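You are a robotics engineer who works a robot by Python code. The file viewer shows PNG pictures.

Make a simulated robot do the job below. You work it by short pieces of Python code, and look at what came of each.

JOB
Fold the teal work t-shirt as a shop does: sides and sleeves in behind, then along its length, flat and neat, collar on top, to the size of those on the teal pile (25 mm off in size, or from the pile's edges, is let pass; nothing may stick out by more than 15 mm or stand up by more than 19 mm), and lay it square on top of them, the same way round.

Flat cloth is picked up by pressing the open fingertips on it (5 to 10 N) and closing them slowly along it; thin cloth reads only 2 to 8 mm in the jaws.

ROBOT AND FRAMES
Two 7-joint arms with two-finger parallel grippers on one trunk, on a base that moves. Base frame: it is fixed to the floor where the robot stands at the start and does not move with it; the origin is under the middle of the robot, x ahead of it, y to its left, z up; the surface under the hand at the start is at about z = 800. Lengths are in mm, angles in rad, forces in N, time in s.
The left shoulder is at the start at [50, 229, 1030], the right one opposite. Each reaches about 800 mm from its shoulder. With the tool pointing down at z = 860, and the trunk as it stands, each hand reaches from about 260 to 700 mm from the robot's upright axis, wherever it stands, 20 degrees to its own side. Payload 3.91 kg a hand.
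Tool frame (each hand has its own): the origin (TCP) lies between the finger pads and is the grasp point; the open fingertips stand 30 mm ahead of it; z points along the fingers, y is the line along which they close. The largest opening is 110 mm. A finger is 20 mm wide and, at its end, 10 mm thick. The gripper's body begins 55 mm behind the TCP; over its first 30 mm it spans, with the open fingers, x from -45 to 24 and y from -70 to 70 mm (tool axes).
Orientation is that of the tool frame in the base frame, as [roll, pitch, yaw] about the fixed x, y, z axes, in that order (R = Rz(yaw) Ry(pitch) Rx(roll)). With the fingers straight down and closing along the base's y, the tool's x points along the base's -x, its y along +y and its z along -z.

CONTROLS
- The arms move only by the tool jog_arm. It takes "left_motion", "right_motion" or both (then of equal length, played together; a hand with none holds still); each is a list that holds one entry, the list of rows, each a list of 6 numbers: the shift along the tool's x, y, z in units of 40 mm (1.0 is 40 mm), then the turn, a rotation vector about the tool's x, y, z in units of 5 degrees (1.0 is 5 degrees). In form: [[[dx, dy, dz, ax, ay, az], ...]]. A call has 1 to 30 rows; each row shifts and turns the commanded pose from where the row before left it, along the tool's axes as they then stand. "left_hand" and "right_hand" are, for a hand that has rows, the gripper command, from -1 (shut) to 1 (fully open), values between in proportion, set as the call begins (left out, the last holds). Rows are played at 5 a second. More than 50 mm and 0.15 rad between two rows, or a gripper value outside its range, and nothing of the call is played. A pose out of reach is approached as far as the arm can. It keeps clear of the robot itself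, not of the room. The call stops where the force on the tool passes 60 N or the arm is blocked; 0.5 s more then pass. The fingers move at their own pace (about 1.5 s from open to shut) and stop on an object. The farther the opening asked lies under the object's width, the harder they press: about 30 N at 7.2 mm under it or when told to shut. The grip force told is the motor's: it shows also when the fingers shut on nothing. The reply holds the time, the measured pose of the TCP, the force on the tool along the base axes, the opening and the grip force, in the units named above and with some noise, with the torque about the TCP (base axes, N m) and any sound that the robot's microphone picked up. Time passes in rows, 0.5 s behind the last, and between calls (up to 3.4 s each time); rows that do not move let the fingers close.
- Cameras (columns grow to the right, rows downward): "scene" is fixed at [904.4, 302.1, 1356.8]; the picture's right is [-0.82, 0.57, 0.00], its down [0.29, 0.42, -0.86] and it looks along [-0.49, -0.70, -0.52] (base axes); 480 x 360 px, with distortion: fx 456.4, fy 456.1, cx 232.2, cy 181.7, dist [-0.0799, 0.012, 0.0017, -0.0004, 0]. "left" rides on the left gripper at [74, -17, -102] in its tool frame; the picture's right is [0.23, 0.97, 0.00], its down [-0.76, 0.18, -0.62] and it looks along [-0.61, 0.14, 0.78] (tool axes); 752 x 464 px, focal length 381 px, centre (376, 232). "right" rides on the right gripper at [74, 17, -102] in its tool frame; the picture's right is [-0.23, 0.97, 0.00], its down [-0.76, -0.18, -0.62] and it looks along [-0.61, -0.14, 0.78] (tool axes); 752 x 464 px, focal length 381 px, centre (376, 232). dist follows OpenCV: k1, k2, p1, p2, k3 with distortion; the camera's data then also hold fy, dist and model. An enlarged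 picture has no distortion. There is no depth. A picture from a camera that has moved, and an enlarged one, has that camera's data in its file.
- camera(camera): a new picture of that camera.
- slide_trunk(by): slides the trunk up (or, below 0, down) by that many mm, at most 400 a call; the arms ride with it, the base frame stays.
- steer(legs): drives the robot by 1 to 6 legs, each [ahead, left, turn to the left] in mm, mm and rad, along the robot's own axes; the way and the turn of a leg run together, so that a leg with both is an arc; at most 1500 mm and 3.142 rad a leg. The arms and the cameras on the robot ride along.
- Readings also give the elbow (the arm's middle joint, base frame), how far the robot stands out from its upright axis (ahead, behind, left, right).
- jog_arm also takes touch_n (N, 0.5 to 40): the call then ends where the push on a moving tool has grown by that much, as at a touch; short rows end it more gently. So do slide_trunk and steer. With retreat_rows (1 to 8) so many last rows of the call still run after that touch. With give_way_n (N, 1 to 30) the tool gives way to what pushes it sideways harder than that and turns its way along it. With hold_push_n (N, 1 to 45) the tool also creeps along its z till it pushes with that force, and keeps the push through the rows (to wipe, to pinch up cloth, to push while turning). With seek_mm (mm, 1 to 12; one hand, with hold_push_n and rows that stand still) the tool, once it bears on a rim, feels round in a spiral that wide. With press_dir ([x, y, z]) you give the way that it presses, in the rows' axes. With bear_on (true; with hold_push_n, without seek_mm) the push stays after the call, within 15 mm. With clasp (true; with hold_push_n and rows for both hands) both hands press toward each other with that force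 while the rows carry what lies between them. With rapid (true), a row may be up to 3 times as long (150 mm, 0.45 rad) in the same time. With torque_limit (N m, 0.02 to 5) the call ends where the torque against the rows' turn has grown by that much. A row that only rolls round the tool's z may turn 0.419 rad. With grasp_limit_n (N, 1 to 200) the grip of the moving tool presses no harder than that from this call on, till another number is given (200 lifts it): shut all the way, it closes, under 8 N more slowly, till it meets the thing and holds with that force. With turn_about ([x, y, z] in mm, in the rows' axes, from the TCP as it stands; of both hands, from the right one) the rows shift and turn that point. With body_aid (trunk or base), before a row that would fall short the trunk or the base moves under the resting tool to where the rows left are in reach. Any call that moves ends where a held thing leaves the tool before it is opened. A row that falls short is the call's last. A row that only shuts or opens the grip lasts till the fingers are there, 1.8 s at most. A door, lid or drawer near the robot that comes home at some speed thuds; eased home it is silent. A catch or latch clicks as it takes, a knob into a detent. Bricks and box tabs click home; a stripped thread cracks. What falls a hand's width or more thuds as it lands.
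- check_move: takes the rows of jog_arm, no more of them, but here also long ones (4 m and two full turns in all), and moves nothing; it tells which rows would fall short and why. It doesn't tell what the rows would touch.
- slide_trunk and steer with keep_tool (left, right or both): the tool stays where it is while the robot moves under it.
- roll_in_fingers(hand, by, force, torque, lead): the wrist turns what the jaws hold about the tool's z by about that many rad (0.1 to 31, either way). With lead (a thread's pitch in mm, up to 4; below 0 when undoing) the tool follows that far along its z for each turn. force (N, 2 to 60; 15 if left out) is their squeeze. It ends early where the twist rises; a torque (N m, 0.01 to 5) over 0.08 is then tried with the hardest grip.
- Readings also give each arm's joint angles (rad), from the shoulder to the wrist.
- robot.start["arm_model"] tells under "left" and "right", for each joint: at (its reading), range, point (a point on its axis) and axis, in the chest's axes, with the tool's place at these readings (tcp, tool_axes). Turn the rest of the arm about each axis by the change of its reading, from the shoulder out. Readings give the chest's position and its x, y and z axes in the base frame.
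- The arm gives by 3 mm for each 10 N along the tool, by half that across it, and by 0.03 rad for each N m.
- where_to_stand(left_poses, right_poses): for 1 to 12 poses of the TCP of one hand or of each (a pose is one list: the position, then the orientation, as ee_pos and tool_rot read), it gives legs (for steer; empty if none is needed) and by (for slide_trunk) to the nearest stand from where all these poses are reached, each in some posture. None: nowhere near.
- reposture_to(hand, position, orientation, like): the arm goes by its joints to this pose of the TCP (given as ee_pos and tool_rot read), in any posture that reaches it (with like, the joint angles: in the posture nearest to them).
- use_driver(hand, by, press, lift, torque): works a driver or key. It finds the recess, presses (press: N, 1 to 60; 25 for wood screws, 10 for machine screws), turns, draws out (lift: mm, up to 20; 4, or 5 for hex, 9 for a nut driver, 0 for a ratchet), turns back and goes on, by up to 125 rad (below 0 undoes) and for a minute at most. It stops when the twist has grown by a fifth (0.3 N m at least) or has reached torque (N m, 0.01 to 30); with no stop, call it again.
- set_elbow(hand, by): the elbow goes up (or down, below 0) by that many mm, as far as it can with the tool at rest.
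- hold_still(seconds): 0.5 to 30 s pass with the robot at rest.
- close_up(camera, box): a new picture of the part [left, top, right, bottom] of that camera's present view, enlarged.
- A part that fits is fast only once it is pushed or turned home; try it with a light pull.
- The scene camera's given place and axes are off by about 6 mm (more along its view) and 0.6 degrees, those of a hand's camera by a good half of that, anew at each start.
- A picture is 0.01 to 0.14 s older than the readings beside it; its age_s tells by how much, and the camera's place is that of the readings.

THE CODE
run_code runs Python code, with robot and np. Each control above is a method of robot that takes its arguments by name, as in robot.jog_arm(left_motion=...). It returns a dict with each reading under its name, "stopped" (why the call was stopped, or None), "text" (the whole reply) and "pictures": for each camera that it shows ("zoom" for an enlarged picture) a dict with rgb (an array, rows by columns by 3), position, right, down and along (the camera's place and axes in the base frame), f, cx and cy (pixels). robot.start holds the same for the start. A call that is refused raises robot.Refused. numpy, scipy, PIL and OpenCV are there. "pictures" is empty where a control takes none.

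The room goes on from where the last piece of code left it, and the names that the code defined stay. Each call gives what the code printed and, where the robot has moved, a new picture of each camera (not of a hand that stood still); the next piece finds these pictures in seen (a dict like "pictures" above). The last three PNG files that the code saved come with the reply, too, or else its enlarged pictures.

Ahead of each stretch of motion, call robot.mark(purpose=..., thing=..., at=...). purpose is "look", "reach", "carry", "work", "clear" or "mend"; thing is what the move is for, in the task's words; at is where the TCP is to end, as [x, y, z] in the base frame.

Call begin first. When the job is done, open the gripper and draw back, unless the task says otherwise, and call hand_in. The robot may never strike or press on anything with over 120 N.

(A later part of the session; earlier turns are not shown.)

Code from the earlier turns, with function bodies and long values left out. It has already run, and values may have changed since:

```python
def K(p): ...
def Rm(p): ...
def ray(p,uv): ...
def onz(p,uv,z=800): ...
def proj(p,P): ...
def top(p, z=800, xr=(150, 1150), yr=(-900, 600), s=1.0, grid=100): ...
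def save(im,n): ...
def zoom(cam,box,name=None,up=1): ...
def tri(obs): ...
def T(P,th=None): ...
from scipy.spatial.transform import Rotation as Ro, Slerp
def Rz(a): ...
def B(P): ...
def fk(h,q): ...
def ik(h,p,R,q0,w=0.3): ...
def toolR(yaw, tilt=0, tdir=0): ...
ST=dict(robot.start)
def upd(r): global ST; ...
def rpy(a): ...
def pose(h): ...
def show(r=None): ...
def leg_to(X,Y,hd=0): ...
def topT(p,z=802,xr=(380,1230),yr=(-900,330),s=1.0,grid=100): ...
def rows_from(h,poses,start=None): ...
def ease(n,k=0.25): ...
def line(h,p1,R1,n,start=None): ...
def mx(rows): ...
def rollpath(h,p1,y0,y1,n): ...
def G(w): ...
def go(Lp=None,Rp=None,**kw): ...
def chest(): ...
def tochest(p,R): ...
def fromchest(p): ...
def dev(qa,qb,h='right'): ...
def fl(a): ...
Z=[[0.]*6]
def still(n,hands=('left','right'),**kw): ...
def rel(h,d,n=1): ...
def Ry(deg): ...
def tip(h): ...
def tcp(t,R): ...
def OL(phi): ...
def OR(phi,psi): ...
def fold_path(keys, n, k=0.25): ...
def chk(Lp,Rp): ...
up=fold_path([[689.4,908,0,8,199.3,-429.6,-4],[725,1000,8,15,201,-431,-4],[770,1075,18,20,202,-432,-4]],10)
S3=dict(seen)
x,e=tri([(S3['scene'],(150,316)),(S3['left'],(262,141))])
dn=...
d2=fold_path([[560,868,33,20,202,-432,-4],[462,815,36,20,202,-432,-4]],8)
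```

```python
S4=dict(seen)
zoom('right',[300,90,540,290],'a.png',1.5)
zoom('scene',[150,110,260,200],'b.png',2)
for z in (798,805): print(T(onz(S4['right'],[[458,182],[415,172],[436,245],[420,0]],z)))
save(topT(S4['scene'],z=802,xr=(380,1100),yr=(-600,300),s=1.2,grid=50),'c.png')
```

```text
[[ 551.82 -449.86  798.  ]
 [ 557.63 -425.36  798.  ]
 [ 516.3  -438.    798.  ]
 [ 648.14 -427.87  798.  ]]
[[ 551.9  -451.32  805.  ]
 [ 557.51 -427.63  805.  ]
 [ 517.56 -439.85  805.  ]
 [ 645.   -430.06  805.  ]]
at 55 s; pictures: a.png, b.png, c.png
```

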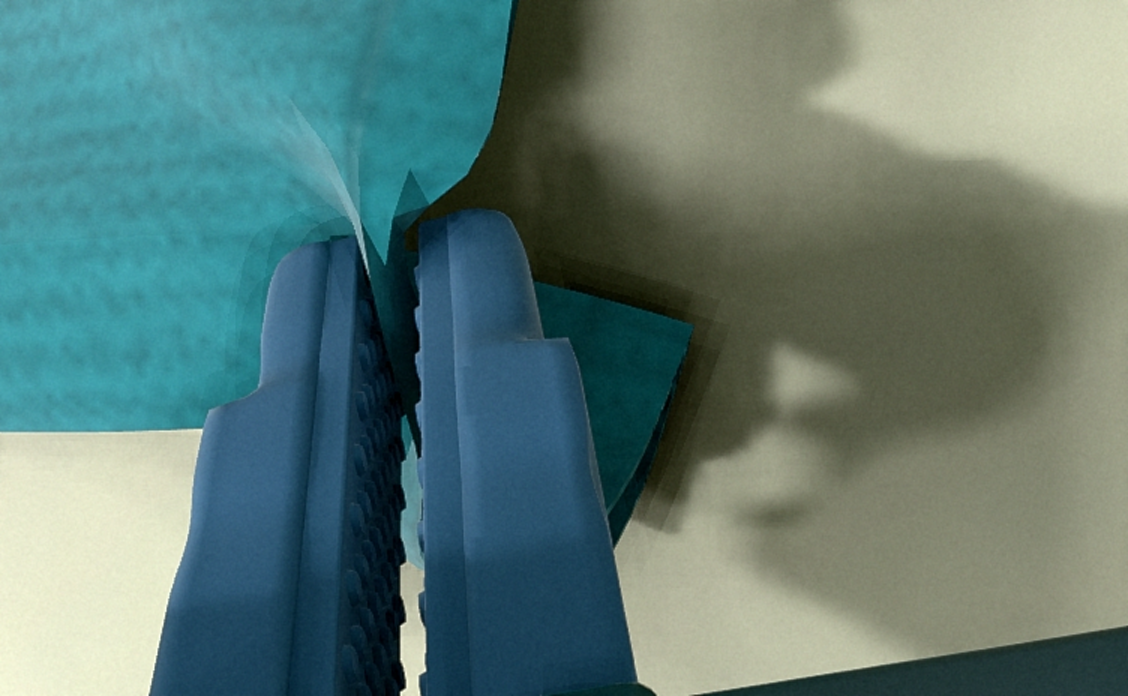

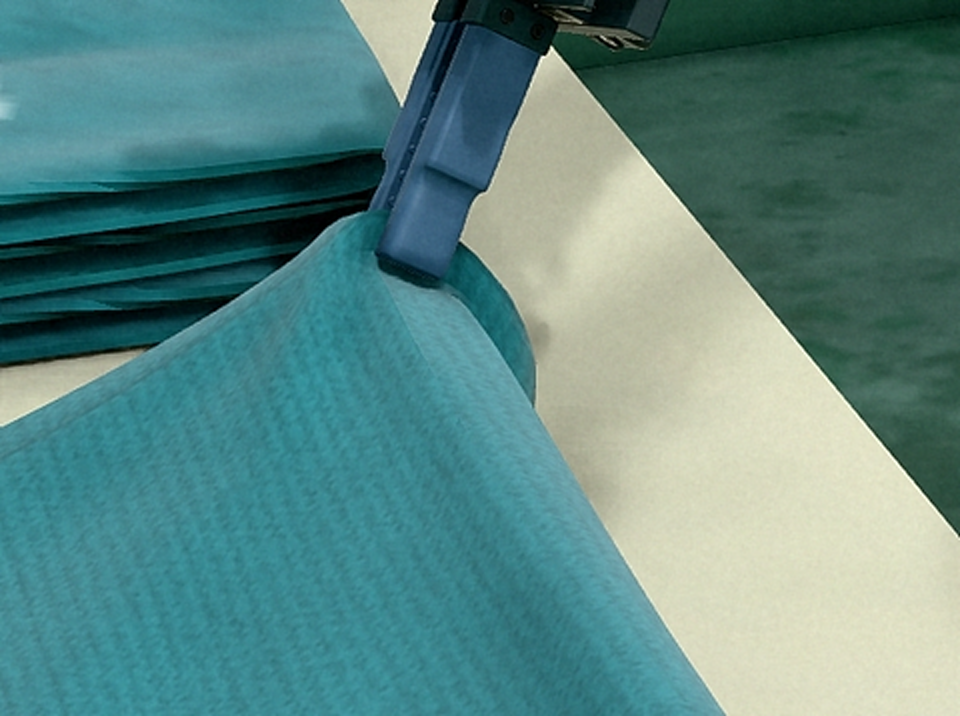

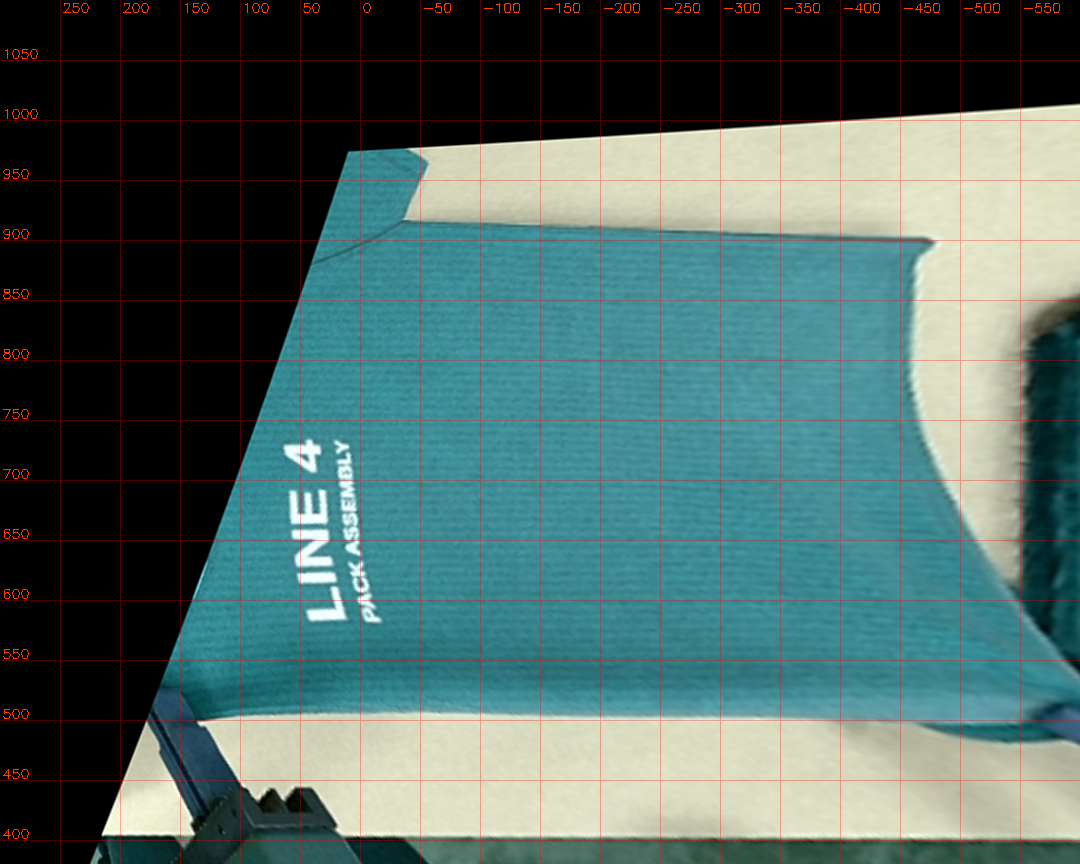

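```python
d2=fold_path([[560,868,33,20,202,-432,-4],[500,832,34,20,202,-432,-4],[454,815,34,20,202,-432,-4]],9)
chk(*d2)
go(*d2)
```

```text
(np.float64(16.4), np.float64(0.008)) (np.float64(16.4), np.float64(0.007))
every row is in reach
t 57.7 stopped None base [ 128.26 -126.25] -0.1 chest z 1139.5 out [340.0, 300.0, 600.0, 600.0]
left [437.82 202.4  838.9 ] x [0. 1. 0.] z [ 0.56 -0.   -0.83] F [ 0.64 -1.28  0.5 ] M [ 0.02  0.01 -0.01] w 4.2 gf 4.0 q [ 1.54  1.67 -2.27  2.5  -2.81  0.89  2.86]
right [ 434.27 -442.52  837.2 ] x [ 0.83 -0.    0.56] z [ 0.53  0.34 -0.78] F [1.1  1.73 1.2 ] M [-0.07  0.14  0.01] w 5.1 gf 5.7 q [ 1.39  1.8  -2.1   2.37 -2.29  0.39  0.74]
at 58 s; pictures: scene, right, left
```

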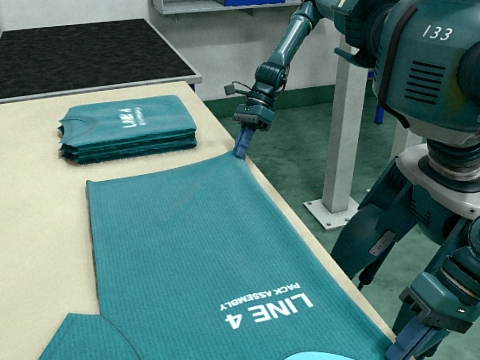

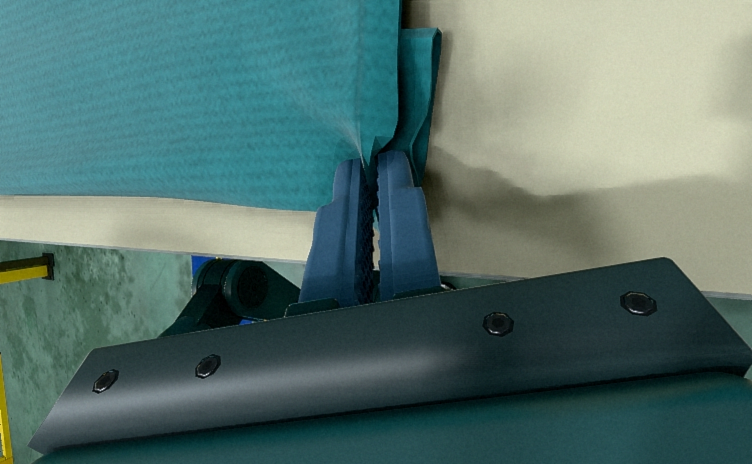

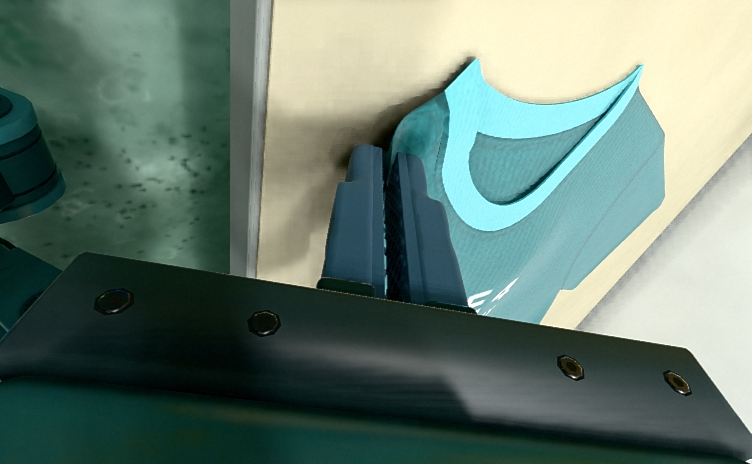

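```python
robot.mark(purpose='clear',thing='teal work t-shirt, near fold',at=fl(B([420,210,920])))
r=still(2,left_hand=G(20),right_hand=G(22))
tl,tr=tip('left'),tip('right')
Lp=[tcp(tl+d,OL(a)) for d,a in (([-6,0,4],34),([-16,0,14],32),([-24,0,32],28),([-24,0,58],22),([-16,0,84],16),([-8,0,100],12))]
Rp=[tcp(tr+d,OR(a,b)) for d,a,b in (([-3,-5,4],34,20),([-8,-13,14],32,19),([-14,-20,32],28,16),([-16,-22,58],22,13),([-10,-20,84],16,10),([-4,-18,100],12,8))]
chk(Lp,Rp)
go(Lp,Rp)
```

```text
t 58.5 stopped None base [ 128.26 -126.25] -0.1 chest z 1139.5 out [340.0, 300.0, 600.0, 600.0]
left [437.65 202.66 838.7 ] x [0. 1. 0.] z [ 0.56 -0.   -0.83] F [ 0.37 -0.21  0.4 ] M [0.08 0.05 0.02] w 20.2 gf 0.1 q [ 1.54  1.67 -2.27  2.5  -2.81  0.89  2.86]
right [ 434.2  -442.65  837.1 ] x [ 0.83 -0.    0.56] z [ 0.53  0.34 -0.78] F [0.07 0.12 1.3 ] M [-0.1   0.14 -0.02] w 22.1 gf 0.1 q [ 1.39  1.8  -2.1   2.37 -2.28  0.39  0.74]
(np.float64(29.2), np.float64(0.105)) (np.float64(28.9), np.float64(0.117))
left hand would fall short: row 1, 2, 3, 4, 5 (row 1: joint 4, 5 at its end (1 is at the shoulder); short by 3.0 mm and 0.0 rad; another posture of the arm reaches the last pose; with body_aid the robot looks for a place from which the rows are in reach)
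t 59.2 stopped None base [ 128.26 -126.25] -0.1 chest z 1139.5 out [340.0, 300.0, 600.0, 600.0]
left [433.71 203.08 841.5 ] x [0. 1. 0.] z [ 0.56 -0.   -0.83] F [ 0.03 -0.1   0.2 ] M [0.07 0.01 0.01] w 20.2 gf 0.0 q [ 1.54  1.7  -2.26  2.51 -2.81  0.89  2.85]
right [ 431.14 -447.16  842.4 ] x [0.83 0.   0.56] z [ 0.52  0.34 -0.78] F [0.29 0.08 1.2 ] M [-0.09  0.15 -0.01] w 22.1 gf 0.1 q [ 1.36  1.83 -2.06  2.38 -2.22  0.4   0.67]
at 59 s; pictures: scene, right, left
```

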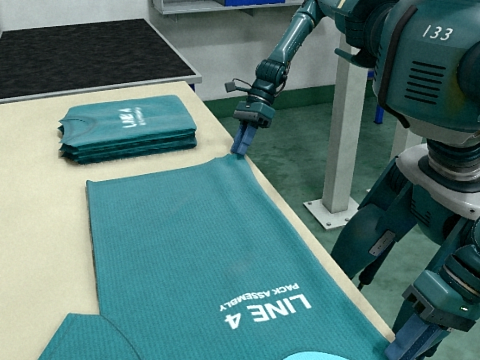

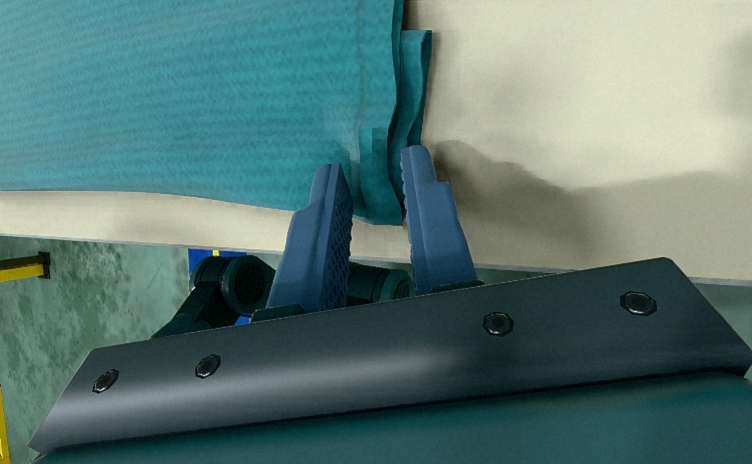

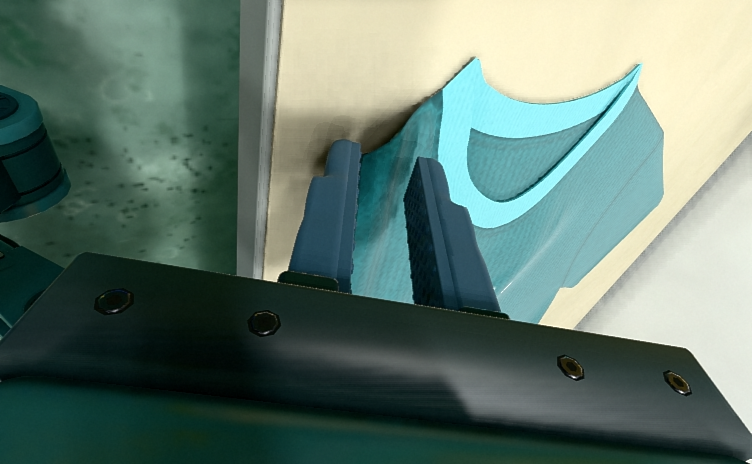

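```python
robot.mark(purpose='reach',thing='teal work t-shirt, far fold line',at=fl(B([700,200,1020])))
tl,tr=tip('left'),tip('right');print(tl,tr)
def curve(keys,n,k=0.2):
    from scipy.interpolate import PchipInterpolator
    keys=np.array(keys,float);d=np.r_[0,np.cumsum(np.linalg.norm(np.diff(keys[:,:3],axis=0),axis=1))]
    f=PchipInterpolator(d/d[-1],keys);return [f(s) for s in ease(n,k)]
Lp=[tcp(v[:3],OL(v[3])) for v in curve([[*tl,34],[450,207,835,26],[456,210,880,17],[540,205,960,8],[680,195,1000,0]],14)]
Rp=[tcp(v[:3],OR(v[3],v[4])) for v in curve([[*tr,34,20],[444,-442,836,28,17],[450,-448,880,18,12],[560,-440,960,8,6],[700,-435,1000,0,3]],14)]
c=robot.check_move(left_motion=[rows_from('left',Lp)],right_motion=[rows_from('right',Rp)])['text'];print(c,mx(rows_from('left',Lp)),mx(rows_from('right',Rp)))
if c.startswith('every'): go(Lp,Rp,left_hand=G(50),right_hand=G(38)) if False else go(Lp,Rp)
```

```text
[450.54 203.02 816.67] [ 446.86 -436.96  818.98]
every row is in reach (np.float64(30.7), np.float64(0.106)) (np.float64(33.3), np.float64(0.123))
t 62.5 stopped None base [ 128.26 -126.25] -0.1 chest z 1139.9 out [670.0, 300.0, 500.0, 480.0]
left [ 680.14  196.07 1029.5 ] x [-0.  1. -0.] z [ 0.  0. -1.] F [-0.03  0.1   0.1 ] M [ 0.04 -0.01  0.  ] w 20.2 gf 0.0 q [ 1.81  0.8  -1.71  1.27 -1.42  1.65  2.04]
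right [ 699.67 -437.87 1029.6 ] x [ 1. -0. -0.] z [ 0.    0.06 -1.  ] F [-0.44  0.09  1.2 ] M [-0.05 -0.04 -0.01] w 22.1 gf 0.1 q [ 1.7   0.74 -1.53  1.14 -1.48  1.7   0.41]
at 62 s; pictures: scene, right, left
```

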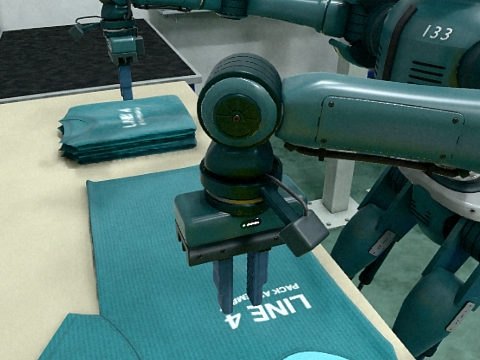

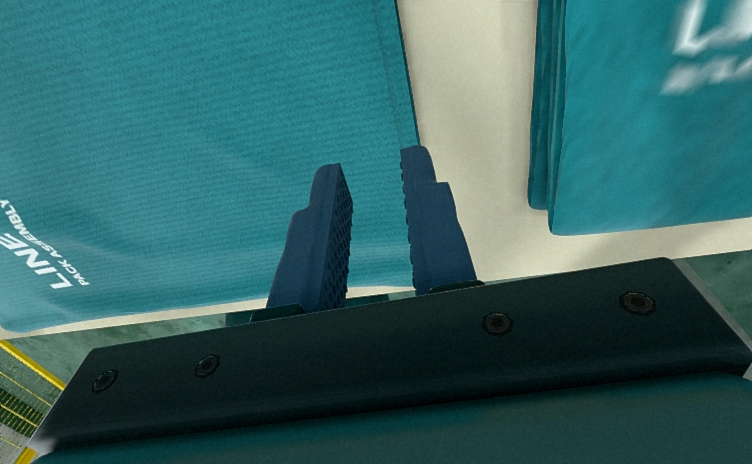

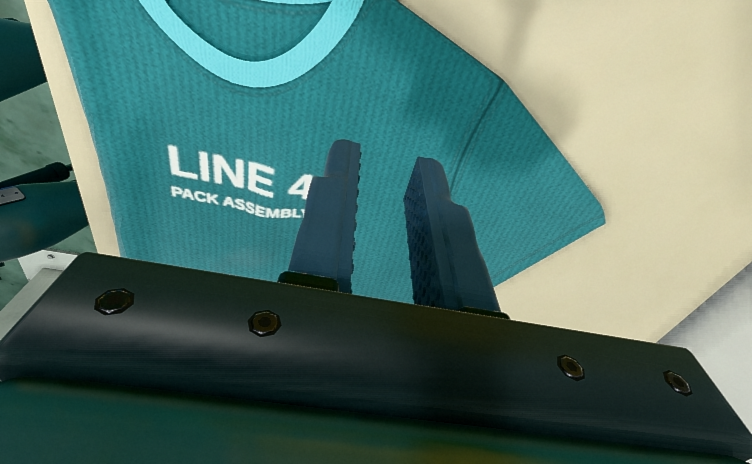

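```python
S5=dict(seen)
a=topT(S5['left'],z=804,xr=(390,1010),yr=(-150,290),s=1.5,grid=50);b=topT(S5['right'],z=804,xr=(390,1010),yr=(-520,100),s=1.5,grid=50)
save(a,'a.png');save(b,'b.png')
save(topT(S5['scene'],z=804,xr=(390,1010),yr=(-520,290),s=1.5,grid=50),'c.png')
```

```text
at 62 s; pictures: a.png, b.png, c.png
```

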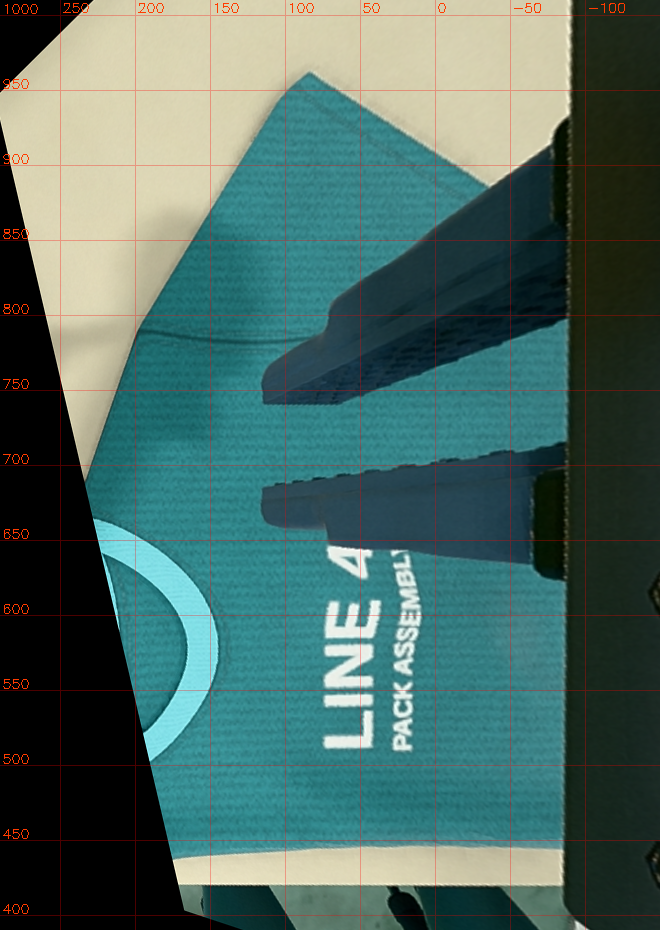

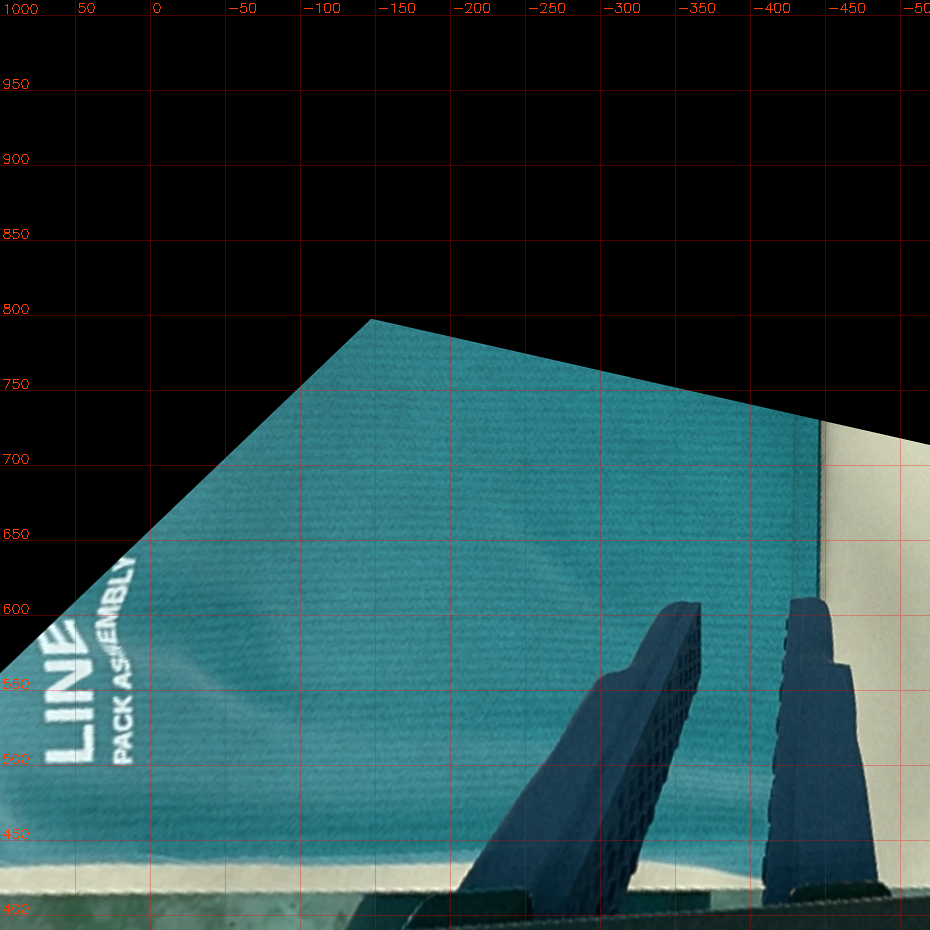

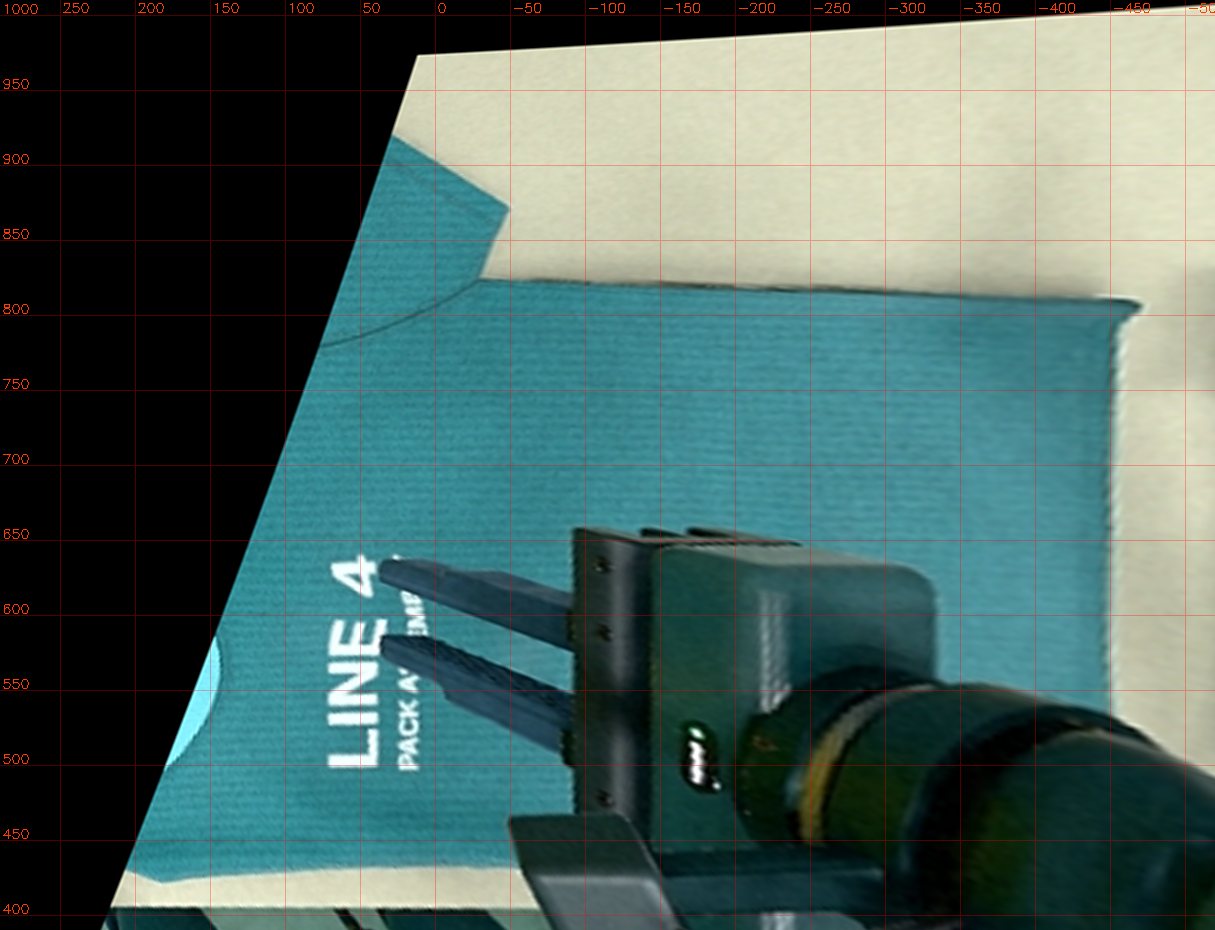

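```python
zoom('right',[0,150,200,345],'a.png',1.3)
zoom('left',[130,110,330,260],'b.png',1.3)
save(topT(S4['right'],z=804,xr=(390,700),yr=(-520,-200),s=2,grid=50),'c.png')
def test(path,bx,ch):
    out=[]
    for h,q in (('left',np.array(ST['left_joint angles'])),('right',np.array(ST['right_joint angles']))):
        for X,z,phi in path:
            p,R=tcp([X-bx-(0 if h=='left' else 15),326 if h=='left' else -300,z-ch],OL(phi) if h=='left' else OR(phi,15 if z>800 else 3))
            q,e=ik(h,p,R,q,1.0);out.append((h[0],X,z,round(float(e)),round(float(q[3]),2),round(float(q[5]),2)))
    print(bx,ch,[o for o in out if o[3]>0 or o[4]<0.5 or o[4]>2.35])
path=[(705,797,0),(640,940,0),(520,1030,0),(425,1045,0),(500,985,-8),(600,900,-20),(695,815,-30)]
for bx in (170,200,220):
    for ch in (1140,1200): test(path,bx,ch)
```

```text
170 1140 [('l', 425, 1045, 0, 2.4, 1.92), ('l', 695, 815, 0, 0.34, 1.83), ('r', 425, 1045, 0, 2.4, 1.75)]
170 1200 [('l', 425, 1045, 0, 2.48, 1.77), ('l', 695, 815, 9, 0.13, 1.73), ('r', 425, 1045, 0, 2.48, 1.57), ('r', 695, 815, 2, 0.14, 1.77)]
200 1140 [('l', 425, 1045, 0, 2.48, 1.96), ('r', 425, 1045, 0, 2.48, 1.77)]
200 1200 [('l', 425, 1045, 19, 2.48, 1.79), ('r', 425, 1045, 17, 2.48, 1.6)]
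220 1140 [('l', 425, 1045, 11, 2.48, 1.98), ('r', 425, 1045, 10, 2.48, 1.81)]
220 1200 [('l', 425, 1045, 31, 2.48, 1.79), ('r', 425, 1045, 28, 2.48, 1.62)]
at 62 s; pictures: a.png, b.png, c.png
```

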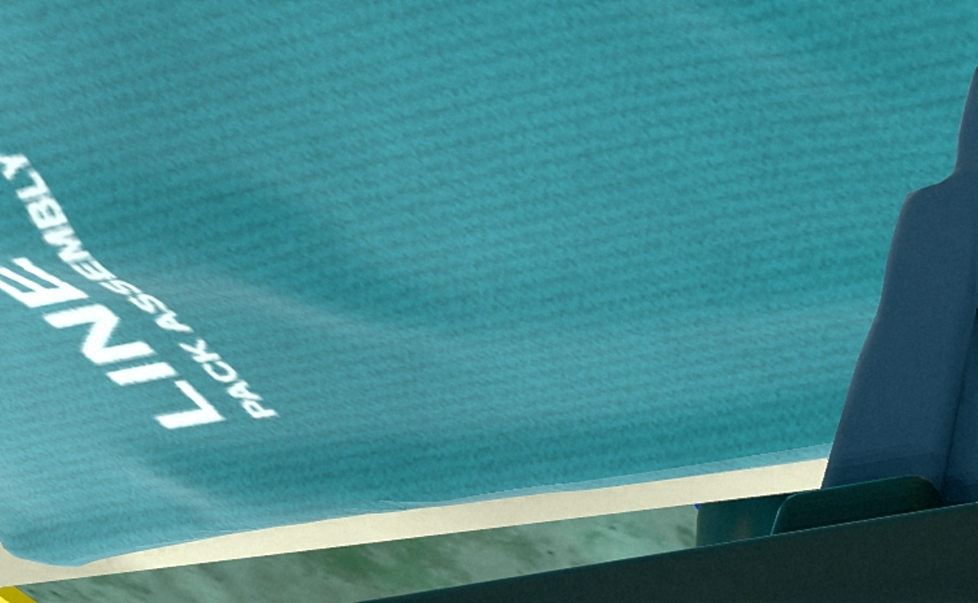

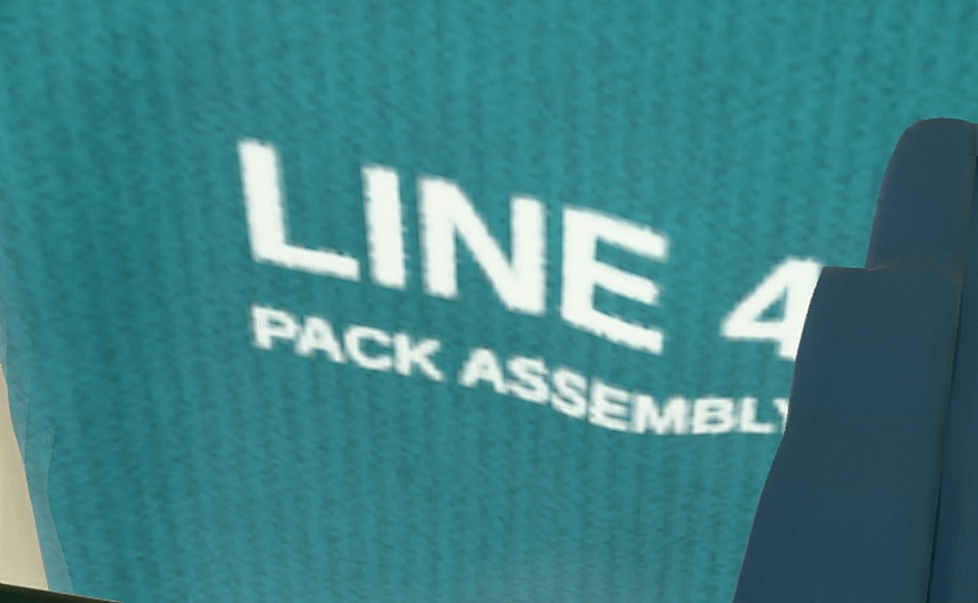

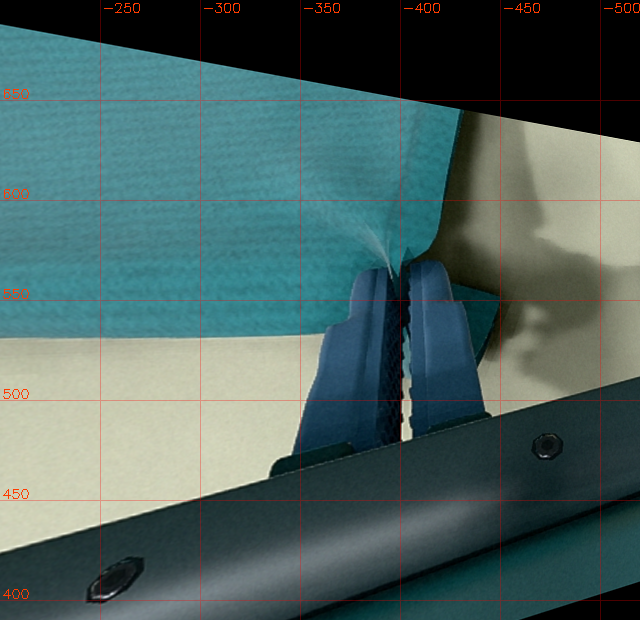

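```python
robot.mark(purpose='reach',thing='teal work t-shirt, far fold line',at=fl(B([705,206,830])))
t0=ST['time'];upd(robot.steer(legs=[[45.,0.,0.]]));show()
go(line('left',[705,206,838],OL(0),8),line('right',*tcp([686,-436,808],OR(0,3)),8),left_hand=G(44),right_hand=G(38))
```

```text
t 63.7 stopped None base [ 170.79 -124.47] 0.0 chest z 1139.9 out [670.0, 300.0, 500.0, 490.0]
left [ 723.72  196.16 1029.5 ] x [-0.  1.  0.] z [ 0.01  0.   -1.  ] F [0.31 0.39 0.  ] M [0.   0.02 0.  ] w 20.2 gf 0.1 q [ 1.81  0.8  -1.71  1.27 -1.42  1.65  2.04]
right [ 742.82 -438.1  1029.  ] x [ 1. -0.  0.] z [ 0.    0.06 -1.  ] F [-0.34 -0.29  1.3 ] M [-0.01 -0.04 -0.02] w 22.1 gf 0.0 q [ 1.7   0.74 -1.53  1.15 -1.48  1.7   0.42]
t 65.8 stopped None base [ 171.08 -124.39] 0.0 chest z 1139.9 out [610.0, 300.0, 510.0, 520.0]
left [704.37 206.21 838.2 ] x [0. 1. 0.] z [ 0.  0. -1.] F [0.36 0.2  0.2 ] M [0.02 0.05 0.01] w 44.4 gf 0.0 q [ 1.47  0.85 -1.78  1.33 -1.57  1.28  2.06]
right [ 685.94 -437.94  838.4 ] x [ 1. -0.  0.] z [ 0.    0.05 -1.  ] F [-0.34 -0.29  1.2 ] M [-0.   -0.02 -0.02] w 38.1 gf 0.1 q [ 1.36  0.9  -1.61  1.44 -1.63  1.32  0.54]
at 66 s; pictures: scene, right, left
```

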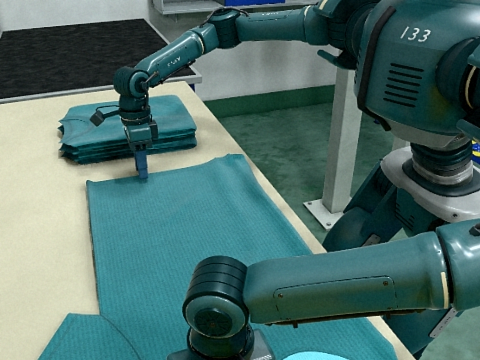

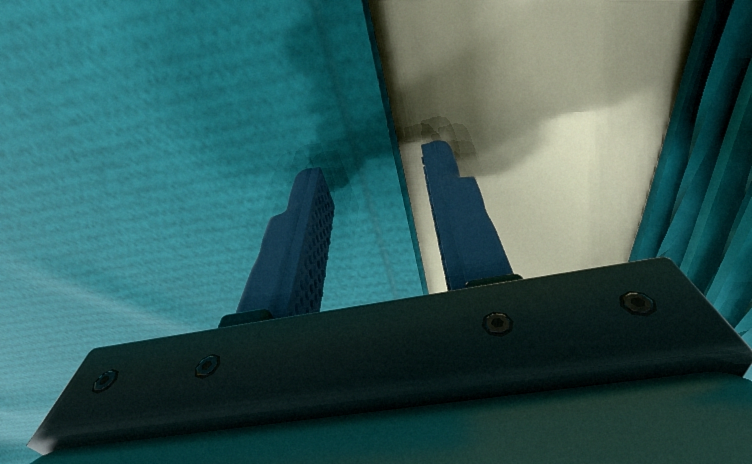

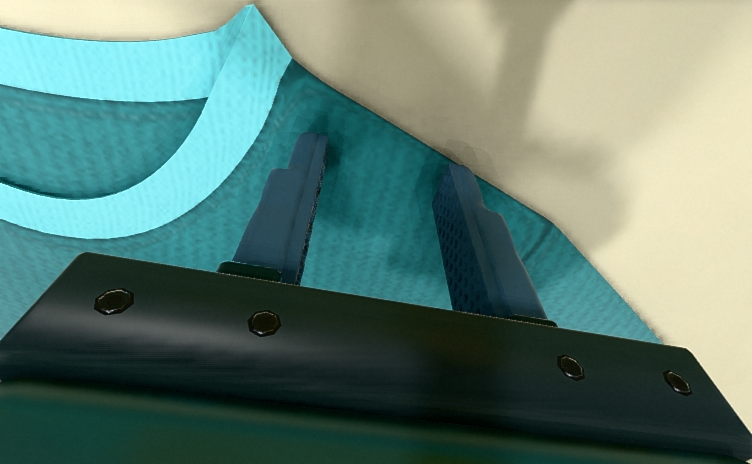

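```python
print(T(onz(seen['left'],[[293,60],[552,220],[462,165],[252,4],[105,238]],803)))
print(T(onz(seen['right'],[[400,150],[412,215],[372,10]],799)))
print(tip('left'),tip('right'))
```

```text
[[668.47 240.26 803.  ]
 [788.26 198.45 803.  ]
 [738.72 215.52 803.  ]
 [654.48 253.88 803.  ]
 [590.72 142.5  803.  ]]
[[ 689.03 -446.31  799.  ]
 [ 655.97 -445.54  799.  ]
 [ 739.55 -446.81  799.  ]]
[704.41 206.27 808.2 ] [ 685.94 -436.42  808.44]
at 66 s; pictures: none, as the robot has not moved
```

```python
robot.mark(purpose='work',thing='teal work t-shirt: pinch the far fold line',at=fl(B([705,206,830])))
r=upd(robot.jog_arm(left_motion=[rel('left',[0,0,-5])+Z*4],right_motion=[rel('right',[0,0,-7])+Z*4],hold_push_n=7));show()
r=still(4,hands=('left',),hold_push_n=7,left_hand=-1) if ST['left_force'][2]>5 else None
if ST['right_force'][2]<5: r=still(4,hands=('right',),hold_push_n=7)
for w in (30,22,14):
    r=upd(robot.jog_arm(right_motion=[rel('right',[0,4,0])],right_hand=G(w),hold_push_n=7));print(r['time'],pose('right')[0],r['right_force'],r['right_grip_width'],r['right_gripper_force'])
r=upd(robot.jog_arm(right_motion=[rel('right',[0,3,0])+Z*2],right_hand=-1,hold_push_n=7));show()
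```

```text
t 67.1 stopped None base [ 171.08 -124.39] 0.0 chest z 1139.8 out [610.0, 300.0, 510.0, 520.0]
left [704.46 206.23 830.9 ] x [0. 1. 0.] z [ 0.  0. -1.] F [-0.86  1.33  7.5 ] M [ 0.03  0.17 -0.02] w 44.4 gf 0.2 q [ 1.46  0.84 -1.78  1.32 -1.57  1.26  2.06]
right [ 685.84 -437.96  827.9 ] x [ 1. -0.  0.] z [ 0.    0.05 -1.  ] F [-0.48 -0.54  2.2 ] M [-0.01 -0.01 -0.01] w 38.1 gf 0.0 q [ 1.34  0.89 -1.62  1.42 -1.64  1.3   0.54]
t 72.9 stopped None base [ 171.08 -124.39] 0.0 chest z 1139.8 out [610.0, 300.0, 510.0, 520.0]
left [705.46 205.56 831.1 ] x [ 0.  1. -0.] z [ 0. -0. -1.] F [-0.45 -0.64  6.8 ] M [-0.01  0.03  0.01] w 7.0 gf 4.1 q [ 1.46  0.84 -1.78  1.32 -1.57  1.26  2.05]
right [ 685.94 -437.94  828.1 ] x [1. 0. 0.] z [ 0.    0.05 -1.  ] F [-0.65 -0.27  1.7 ] M [-0.01 -0.05 -0.01] w 38.1 gf 0.0 q [ 1.34  0.89 -1.62  1.42 -1.64  1.3   0.54]
t 73.9 stopped None base [ 171.08 -124.39] 0.0 chest z 1139.8 out [610.0, 300.0, 510.0, 520.0]
left [705.37 205.54 831.1 ] x [ 0.  1. -0.] z [ 0. -0. -1.] F [ 0.13 -0.48  6.6 ] M [-0.02  0.04  0.01] w 7.0 gf 3.7 q [ 1.46  0.84 -1.78  1.31 -1.57  1.26  2.05]
right [ 685.72 -437.89  827.5 ] x [ 1. -0.  0.] z [ 0.    0.05 -1.  ] F [-1.2  -1.35  6.8 ] M [-0.12  0.05 -0.01] w 38.2 gf 0.6 q [ 1.34  0.89 -1.62  1.42 -1.64  1.3   0.54]
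74.8 [ 686.15 -434.37  827.4 ] [-1.6, -3.2, 6.7] 29.8 0.2
75.5 [ 686.33 -430.29  827.4 ] [-1.1, -1.2, 6.5] 20.2 1.5
76.6 [ 686.23 -427.53  827.2 ] [-2.0, -2.6, 7.6] 16.8 0.1
t 77.4 stopped None base [ 171.08 -124.39] 0.0 chest z 1139.7 out [610.0, 300.0, 510.0, 520.0]
left [705.37 205.54 831.1 ] x [ 0.  1. -0.] z [ 0. -0. -1.] F [ 0.03 -0.51  6.7 ] M [-0.01  0.04  0.01] w 6.8 gf 3.5 q [ 1.46  0.84 -1.78  1.32 -1.57  1.26  2.05]
right [ 685.88 -422.24  828.2 ] x [ 1. -0.  0.] z [ 0.    0.05 -1.  ] F [-0.73  0.02  6.5 ] M [ 0.01 -0.04  0.01] w 4.2 gf 3.8 q [ 1.34  0.87 -1.61  1.44 -1.65  1.3   0.58]
at 77 s; pictures: scene, right, left
```

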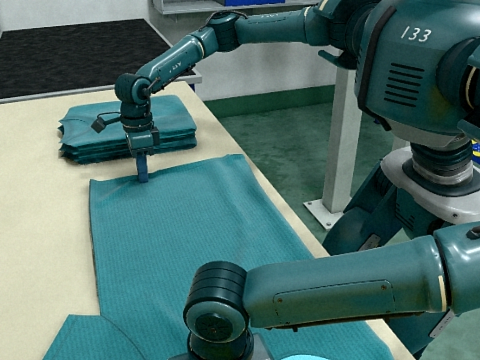

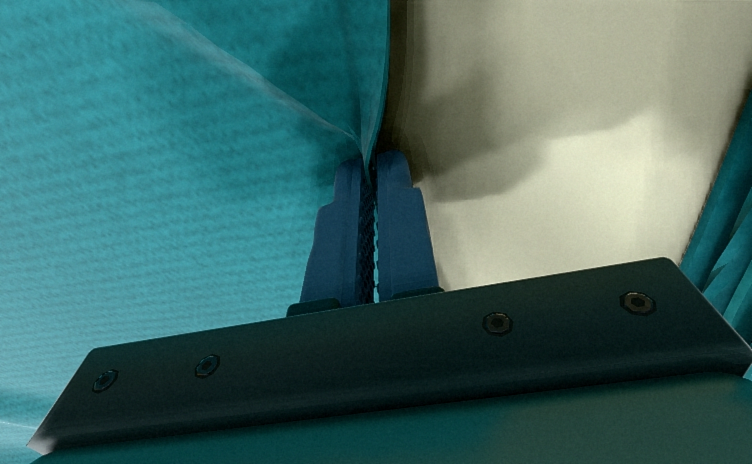

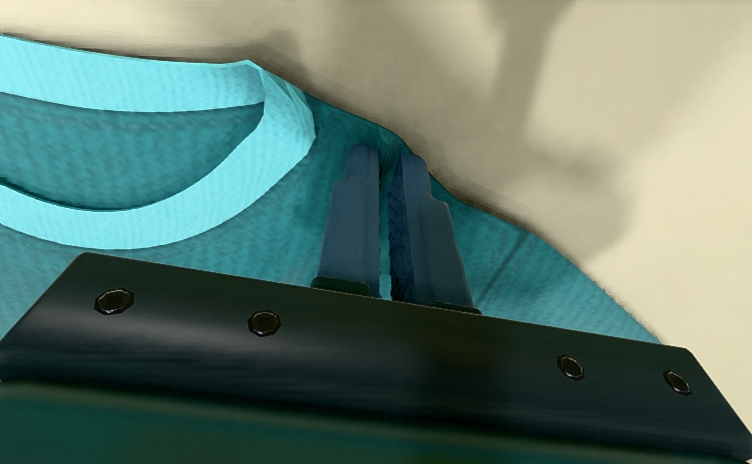

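```python
zoom('right',[280,60,480,200],'a.png',1.3)
robot.mark(purpose='work',thing='teal work t-shirt: fold the far side and sleeve in behind',at=fl(B([650,206,945])))
tl,tr=tip('left'),tip('right');print(tl,tr)
up=fold_path([[705.4,801,0,3,205.5,-420.7,-19.5],[695,850,0,7,206,-421,-19],[650,920,0,12,207,-423,-16]],8)
chk(*up);go(*up)
```

```text
[705.5  205.48 801.1 ] [ 685.97 -420.64  798.24]
(np.float64(20.5), np.float64(0.005)) (np.float64(20.0), np.float64(0.027))
every row is in reach
t 79.5 stopped None base [ 171.08 -124.39] 0.0 chest z 1139.8 out [560.0, 300.0, 550.0, 560.0]
left [649.78 207.08 946.  ] x [-0.01  1.    0.  ] z [-0. -0. -1.] F [-0.14 -0.66  0.  ] M [ 0.03 -0.    0.01] w 2.4 gf 29.0 q [ 1.66  1.05 -1.71  1.67 -1.53  1.52  2.19]
right [ 634.14 -429.11  945.9 ] x [ 1. -0.  0.] z [ 0.    0.2  -0.98] F [-0.54  0.48  0.5 ] M [-0.05 -0.05 -0.02] w 2.6 gf 30.2 q [ 1.47  1.11 -1.47  1.73 -1.44  1.47  0.6 ]
at 80 s; pictures: scene, right, left, a.png
```

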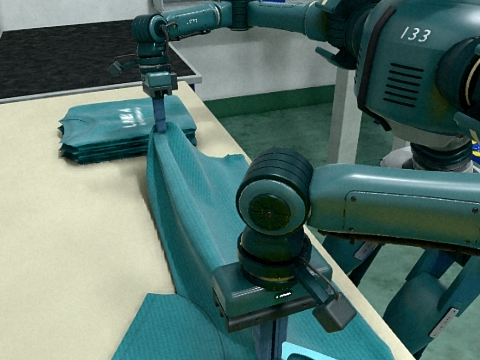

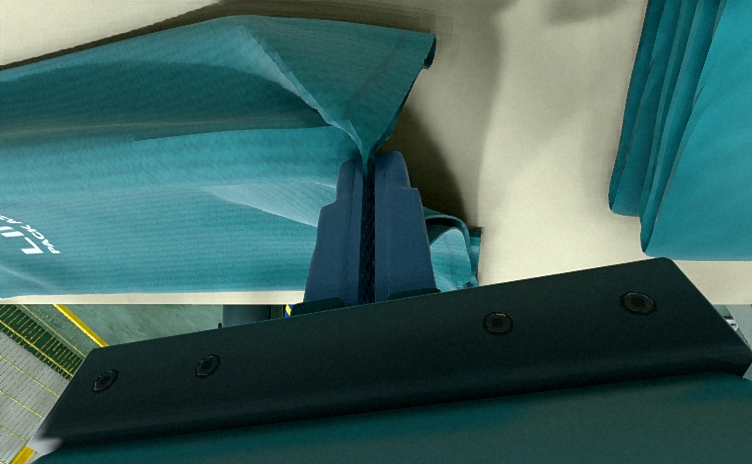

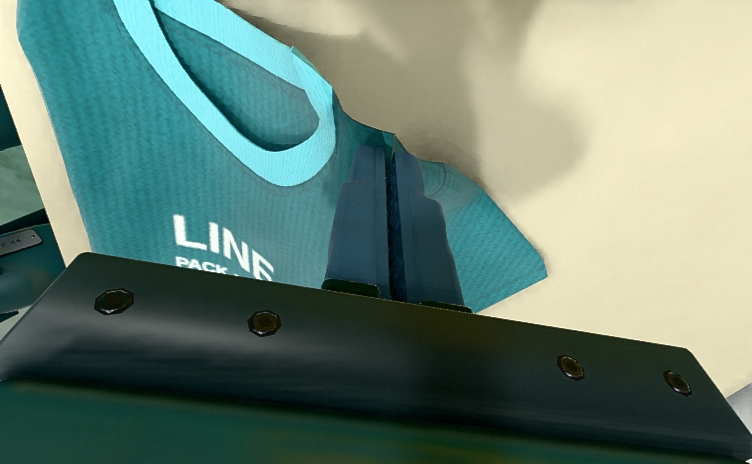

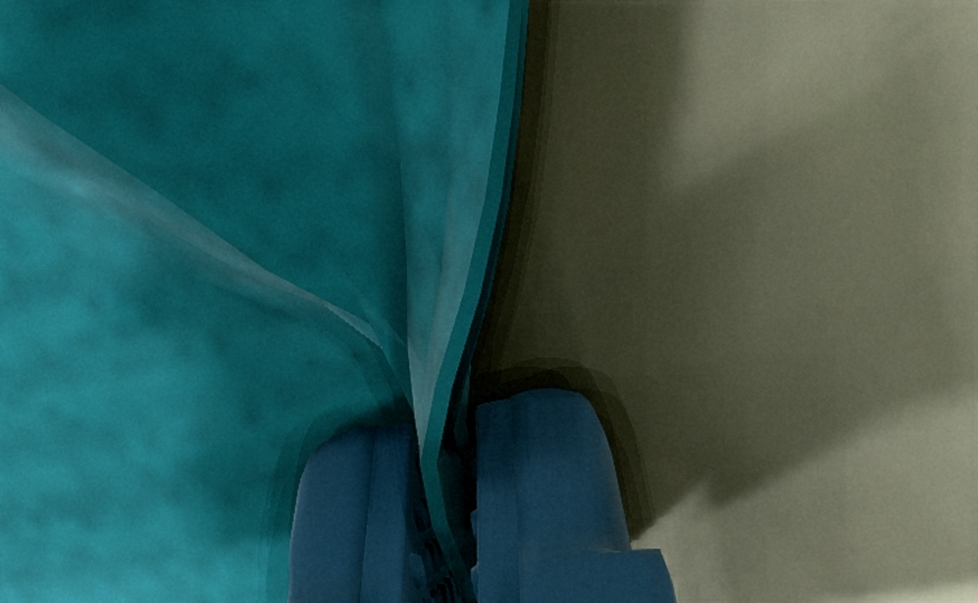

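```python
zoom('right',[330,10,560,300],'a.png',1.5)
zoom('scene',[120,100,280,220],'b.png',2)
zoom('left',[270,20,570,320],'c.png',1.3)
```

```text
at 80 s; pictures: a.png, b.png, c.png
```

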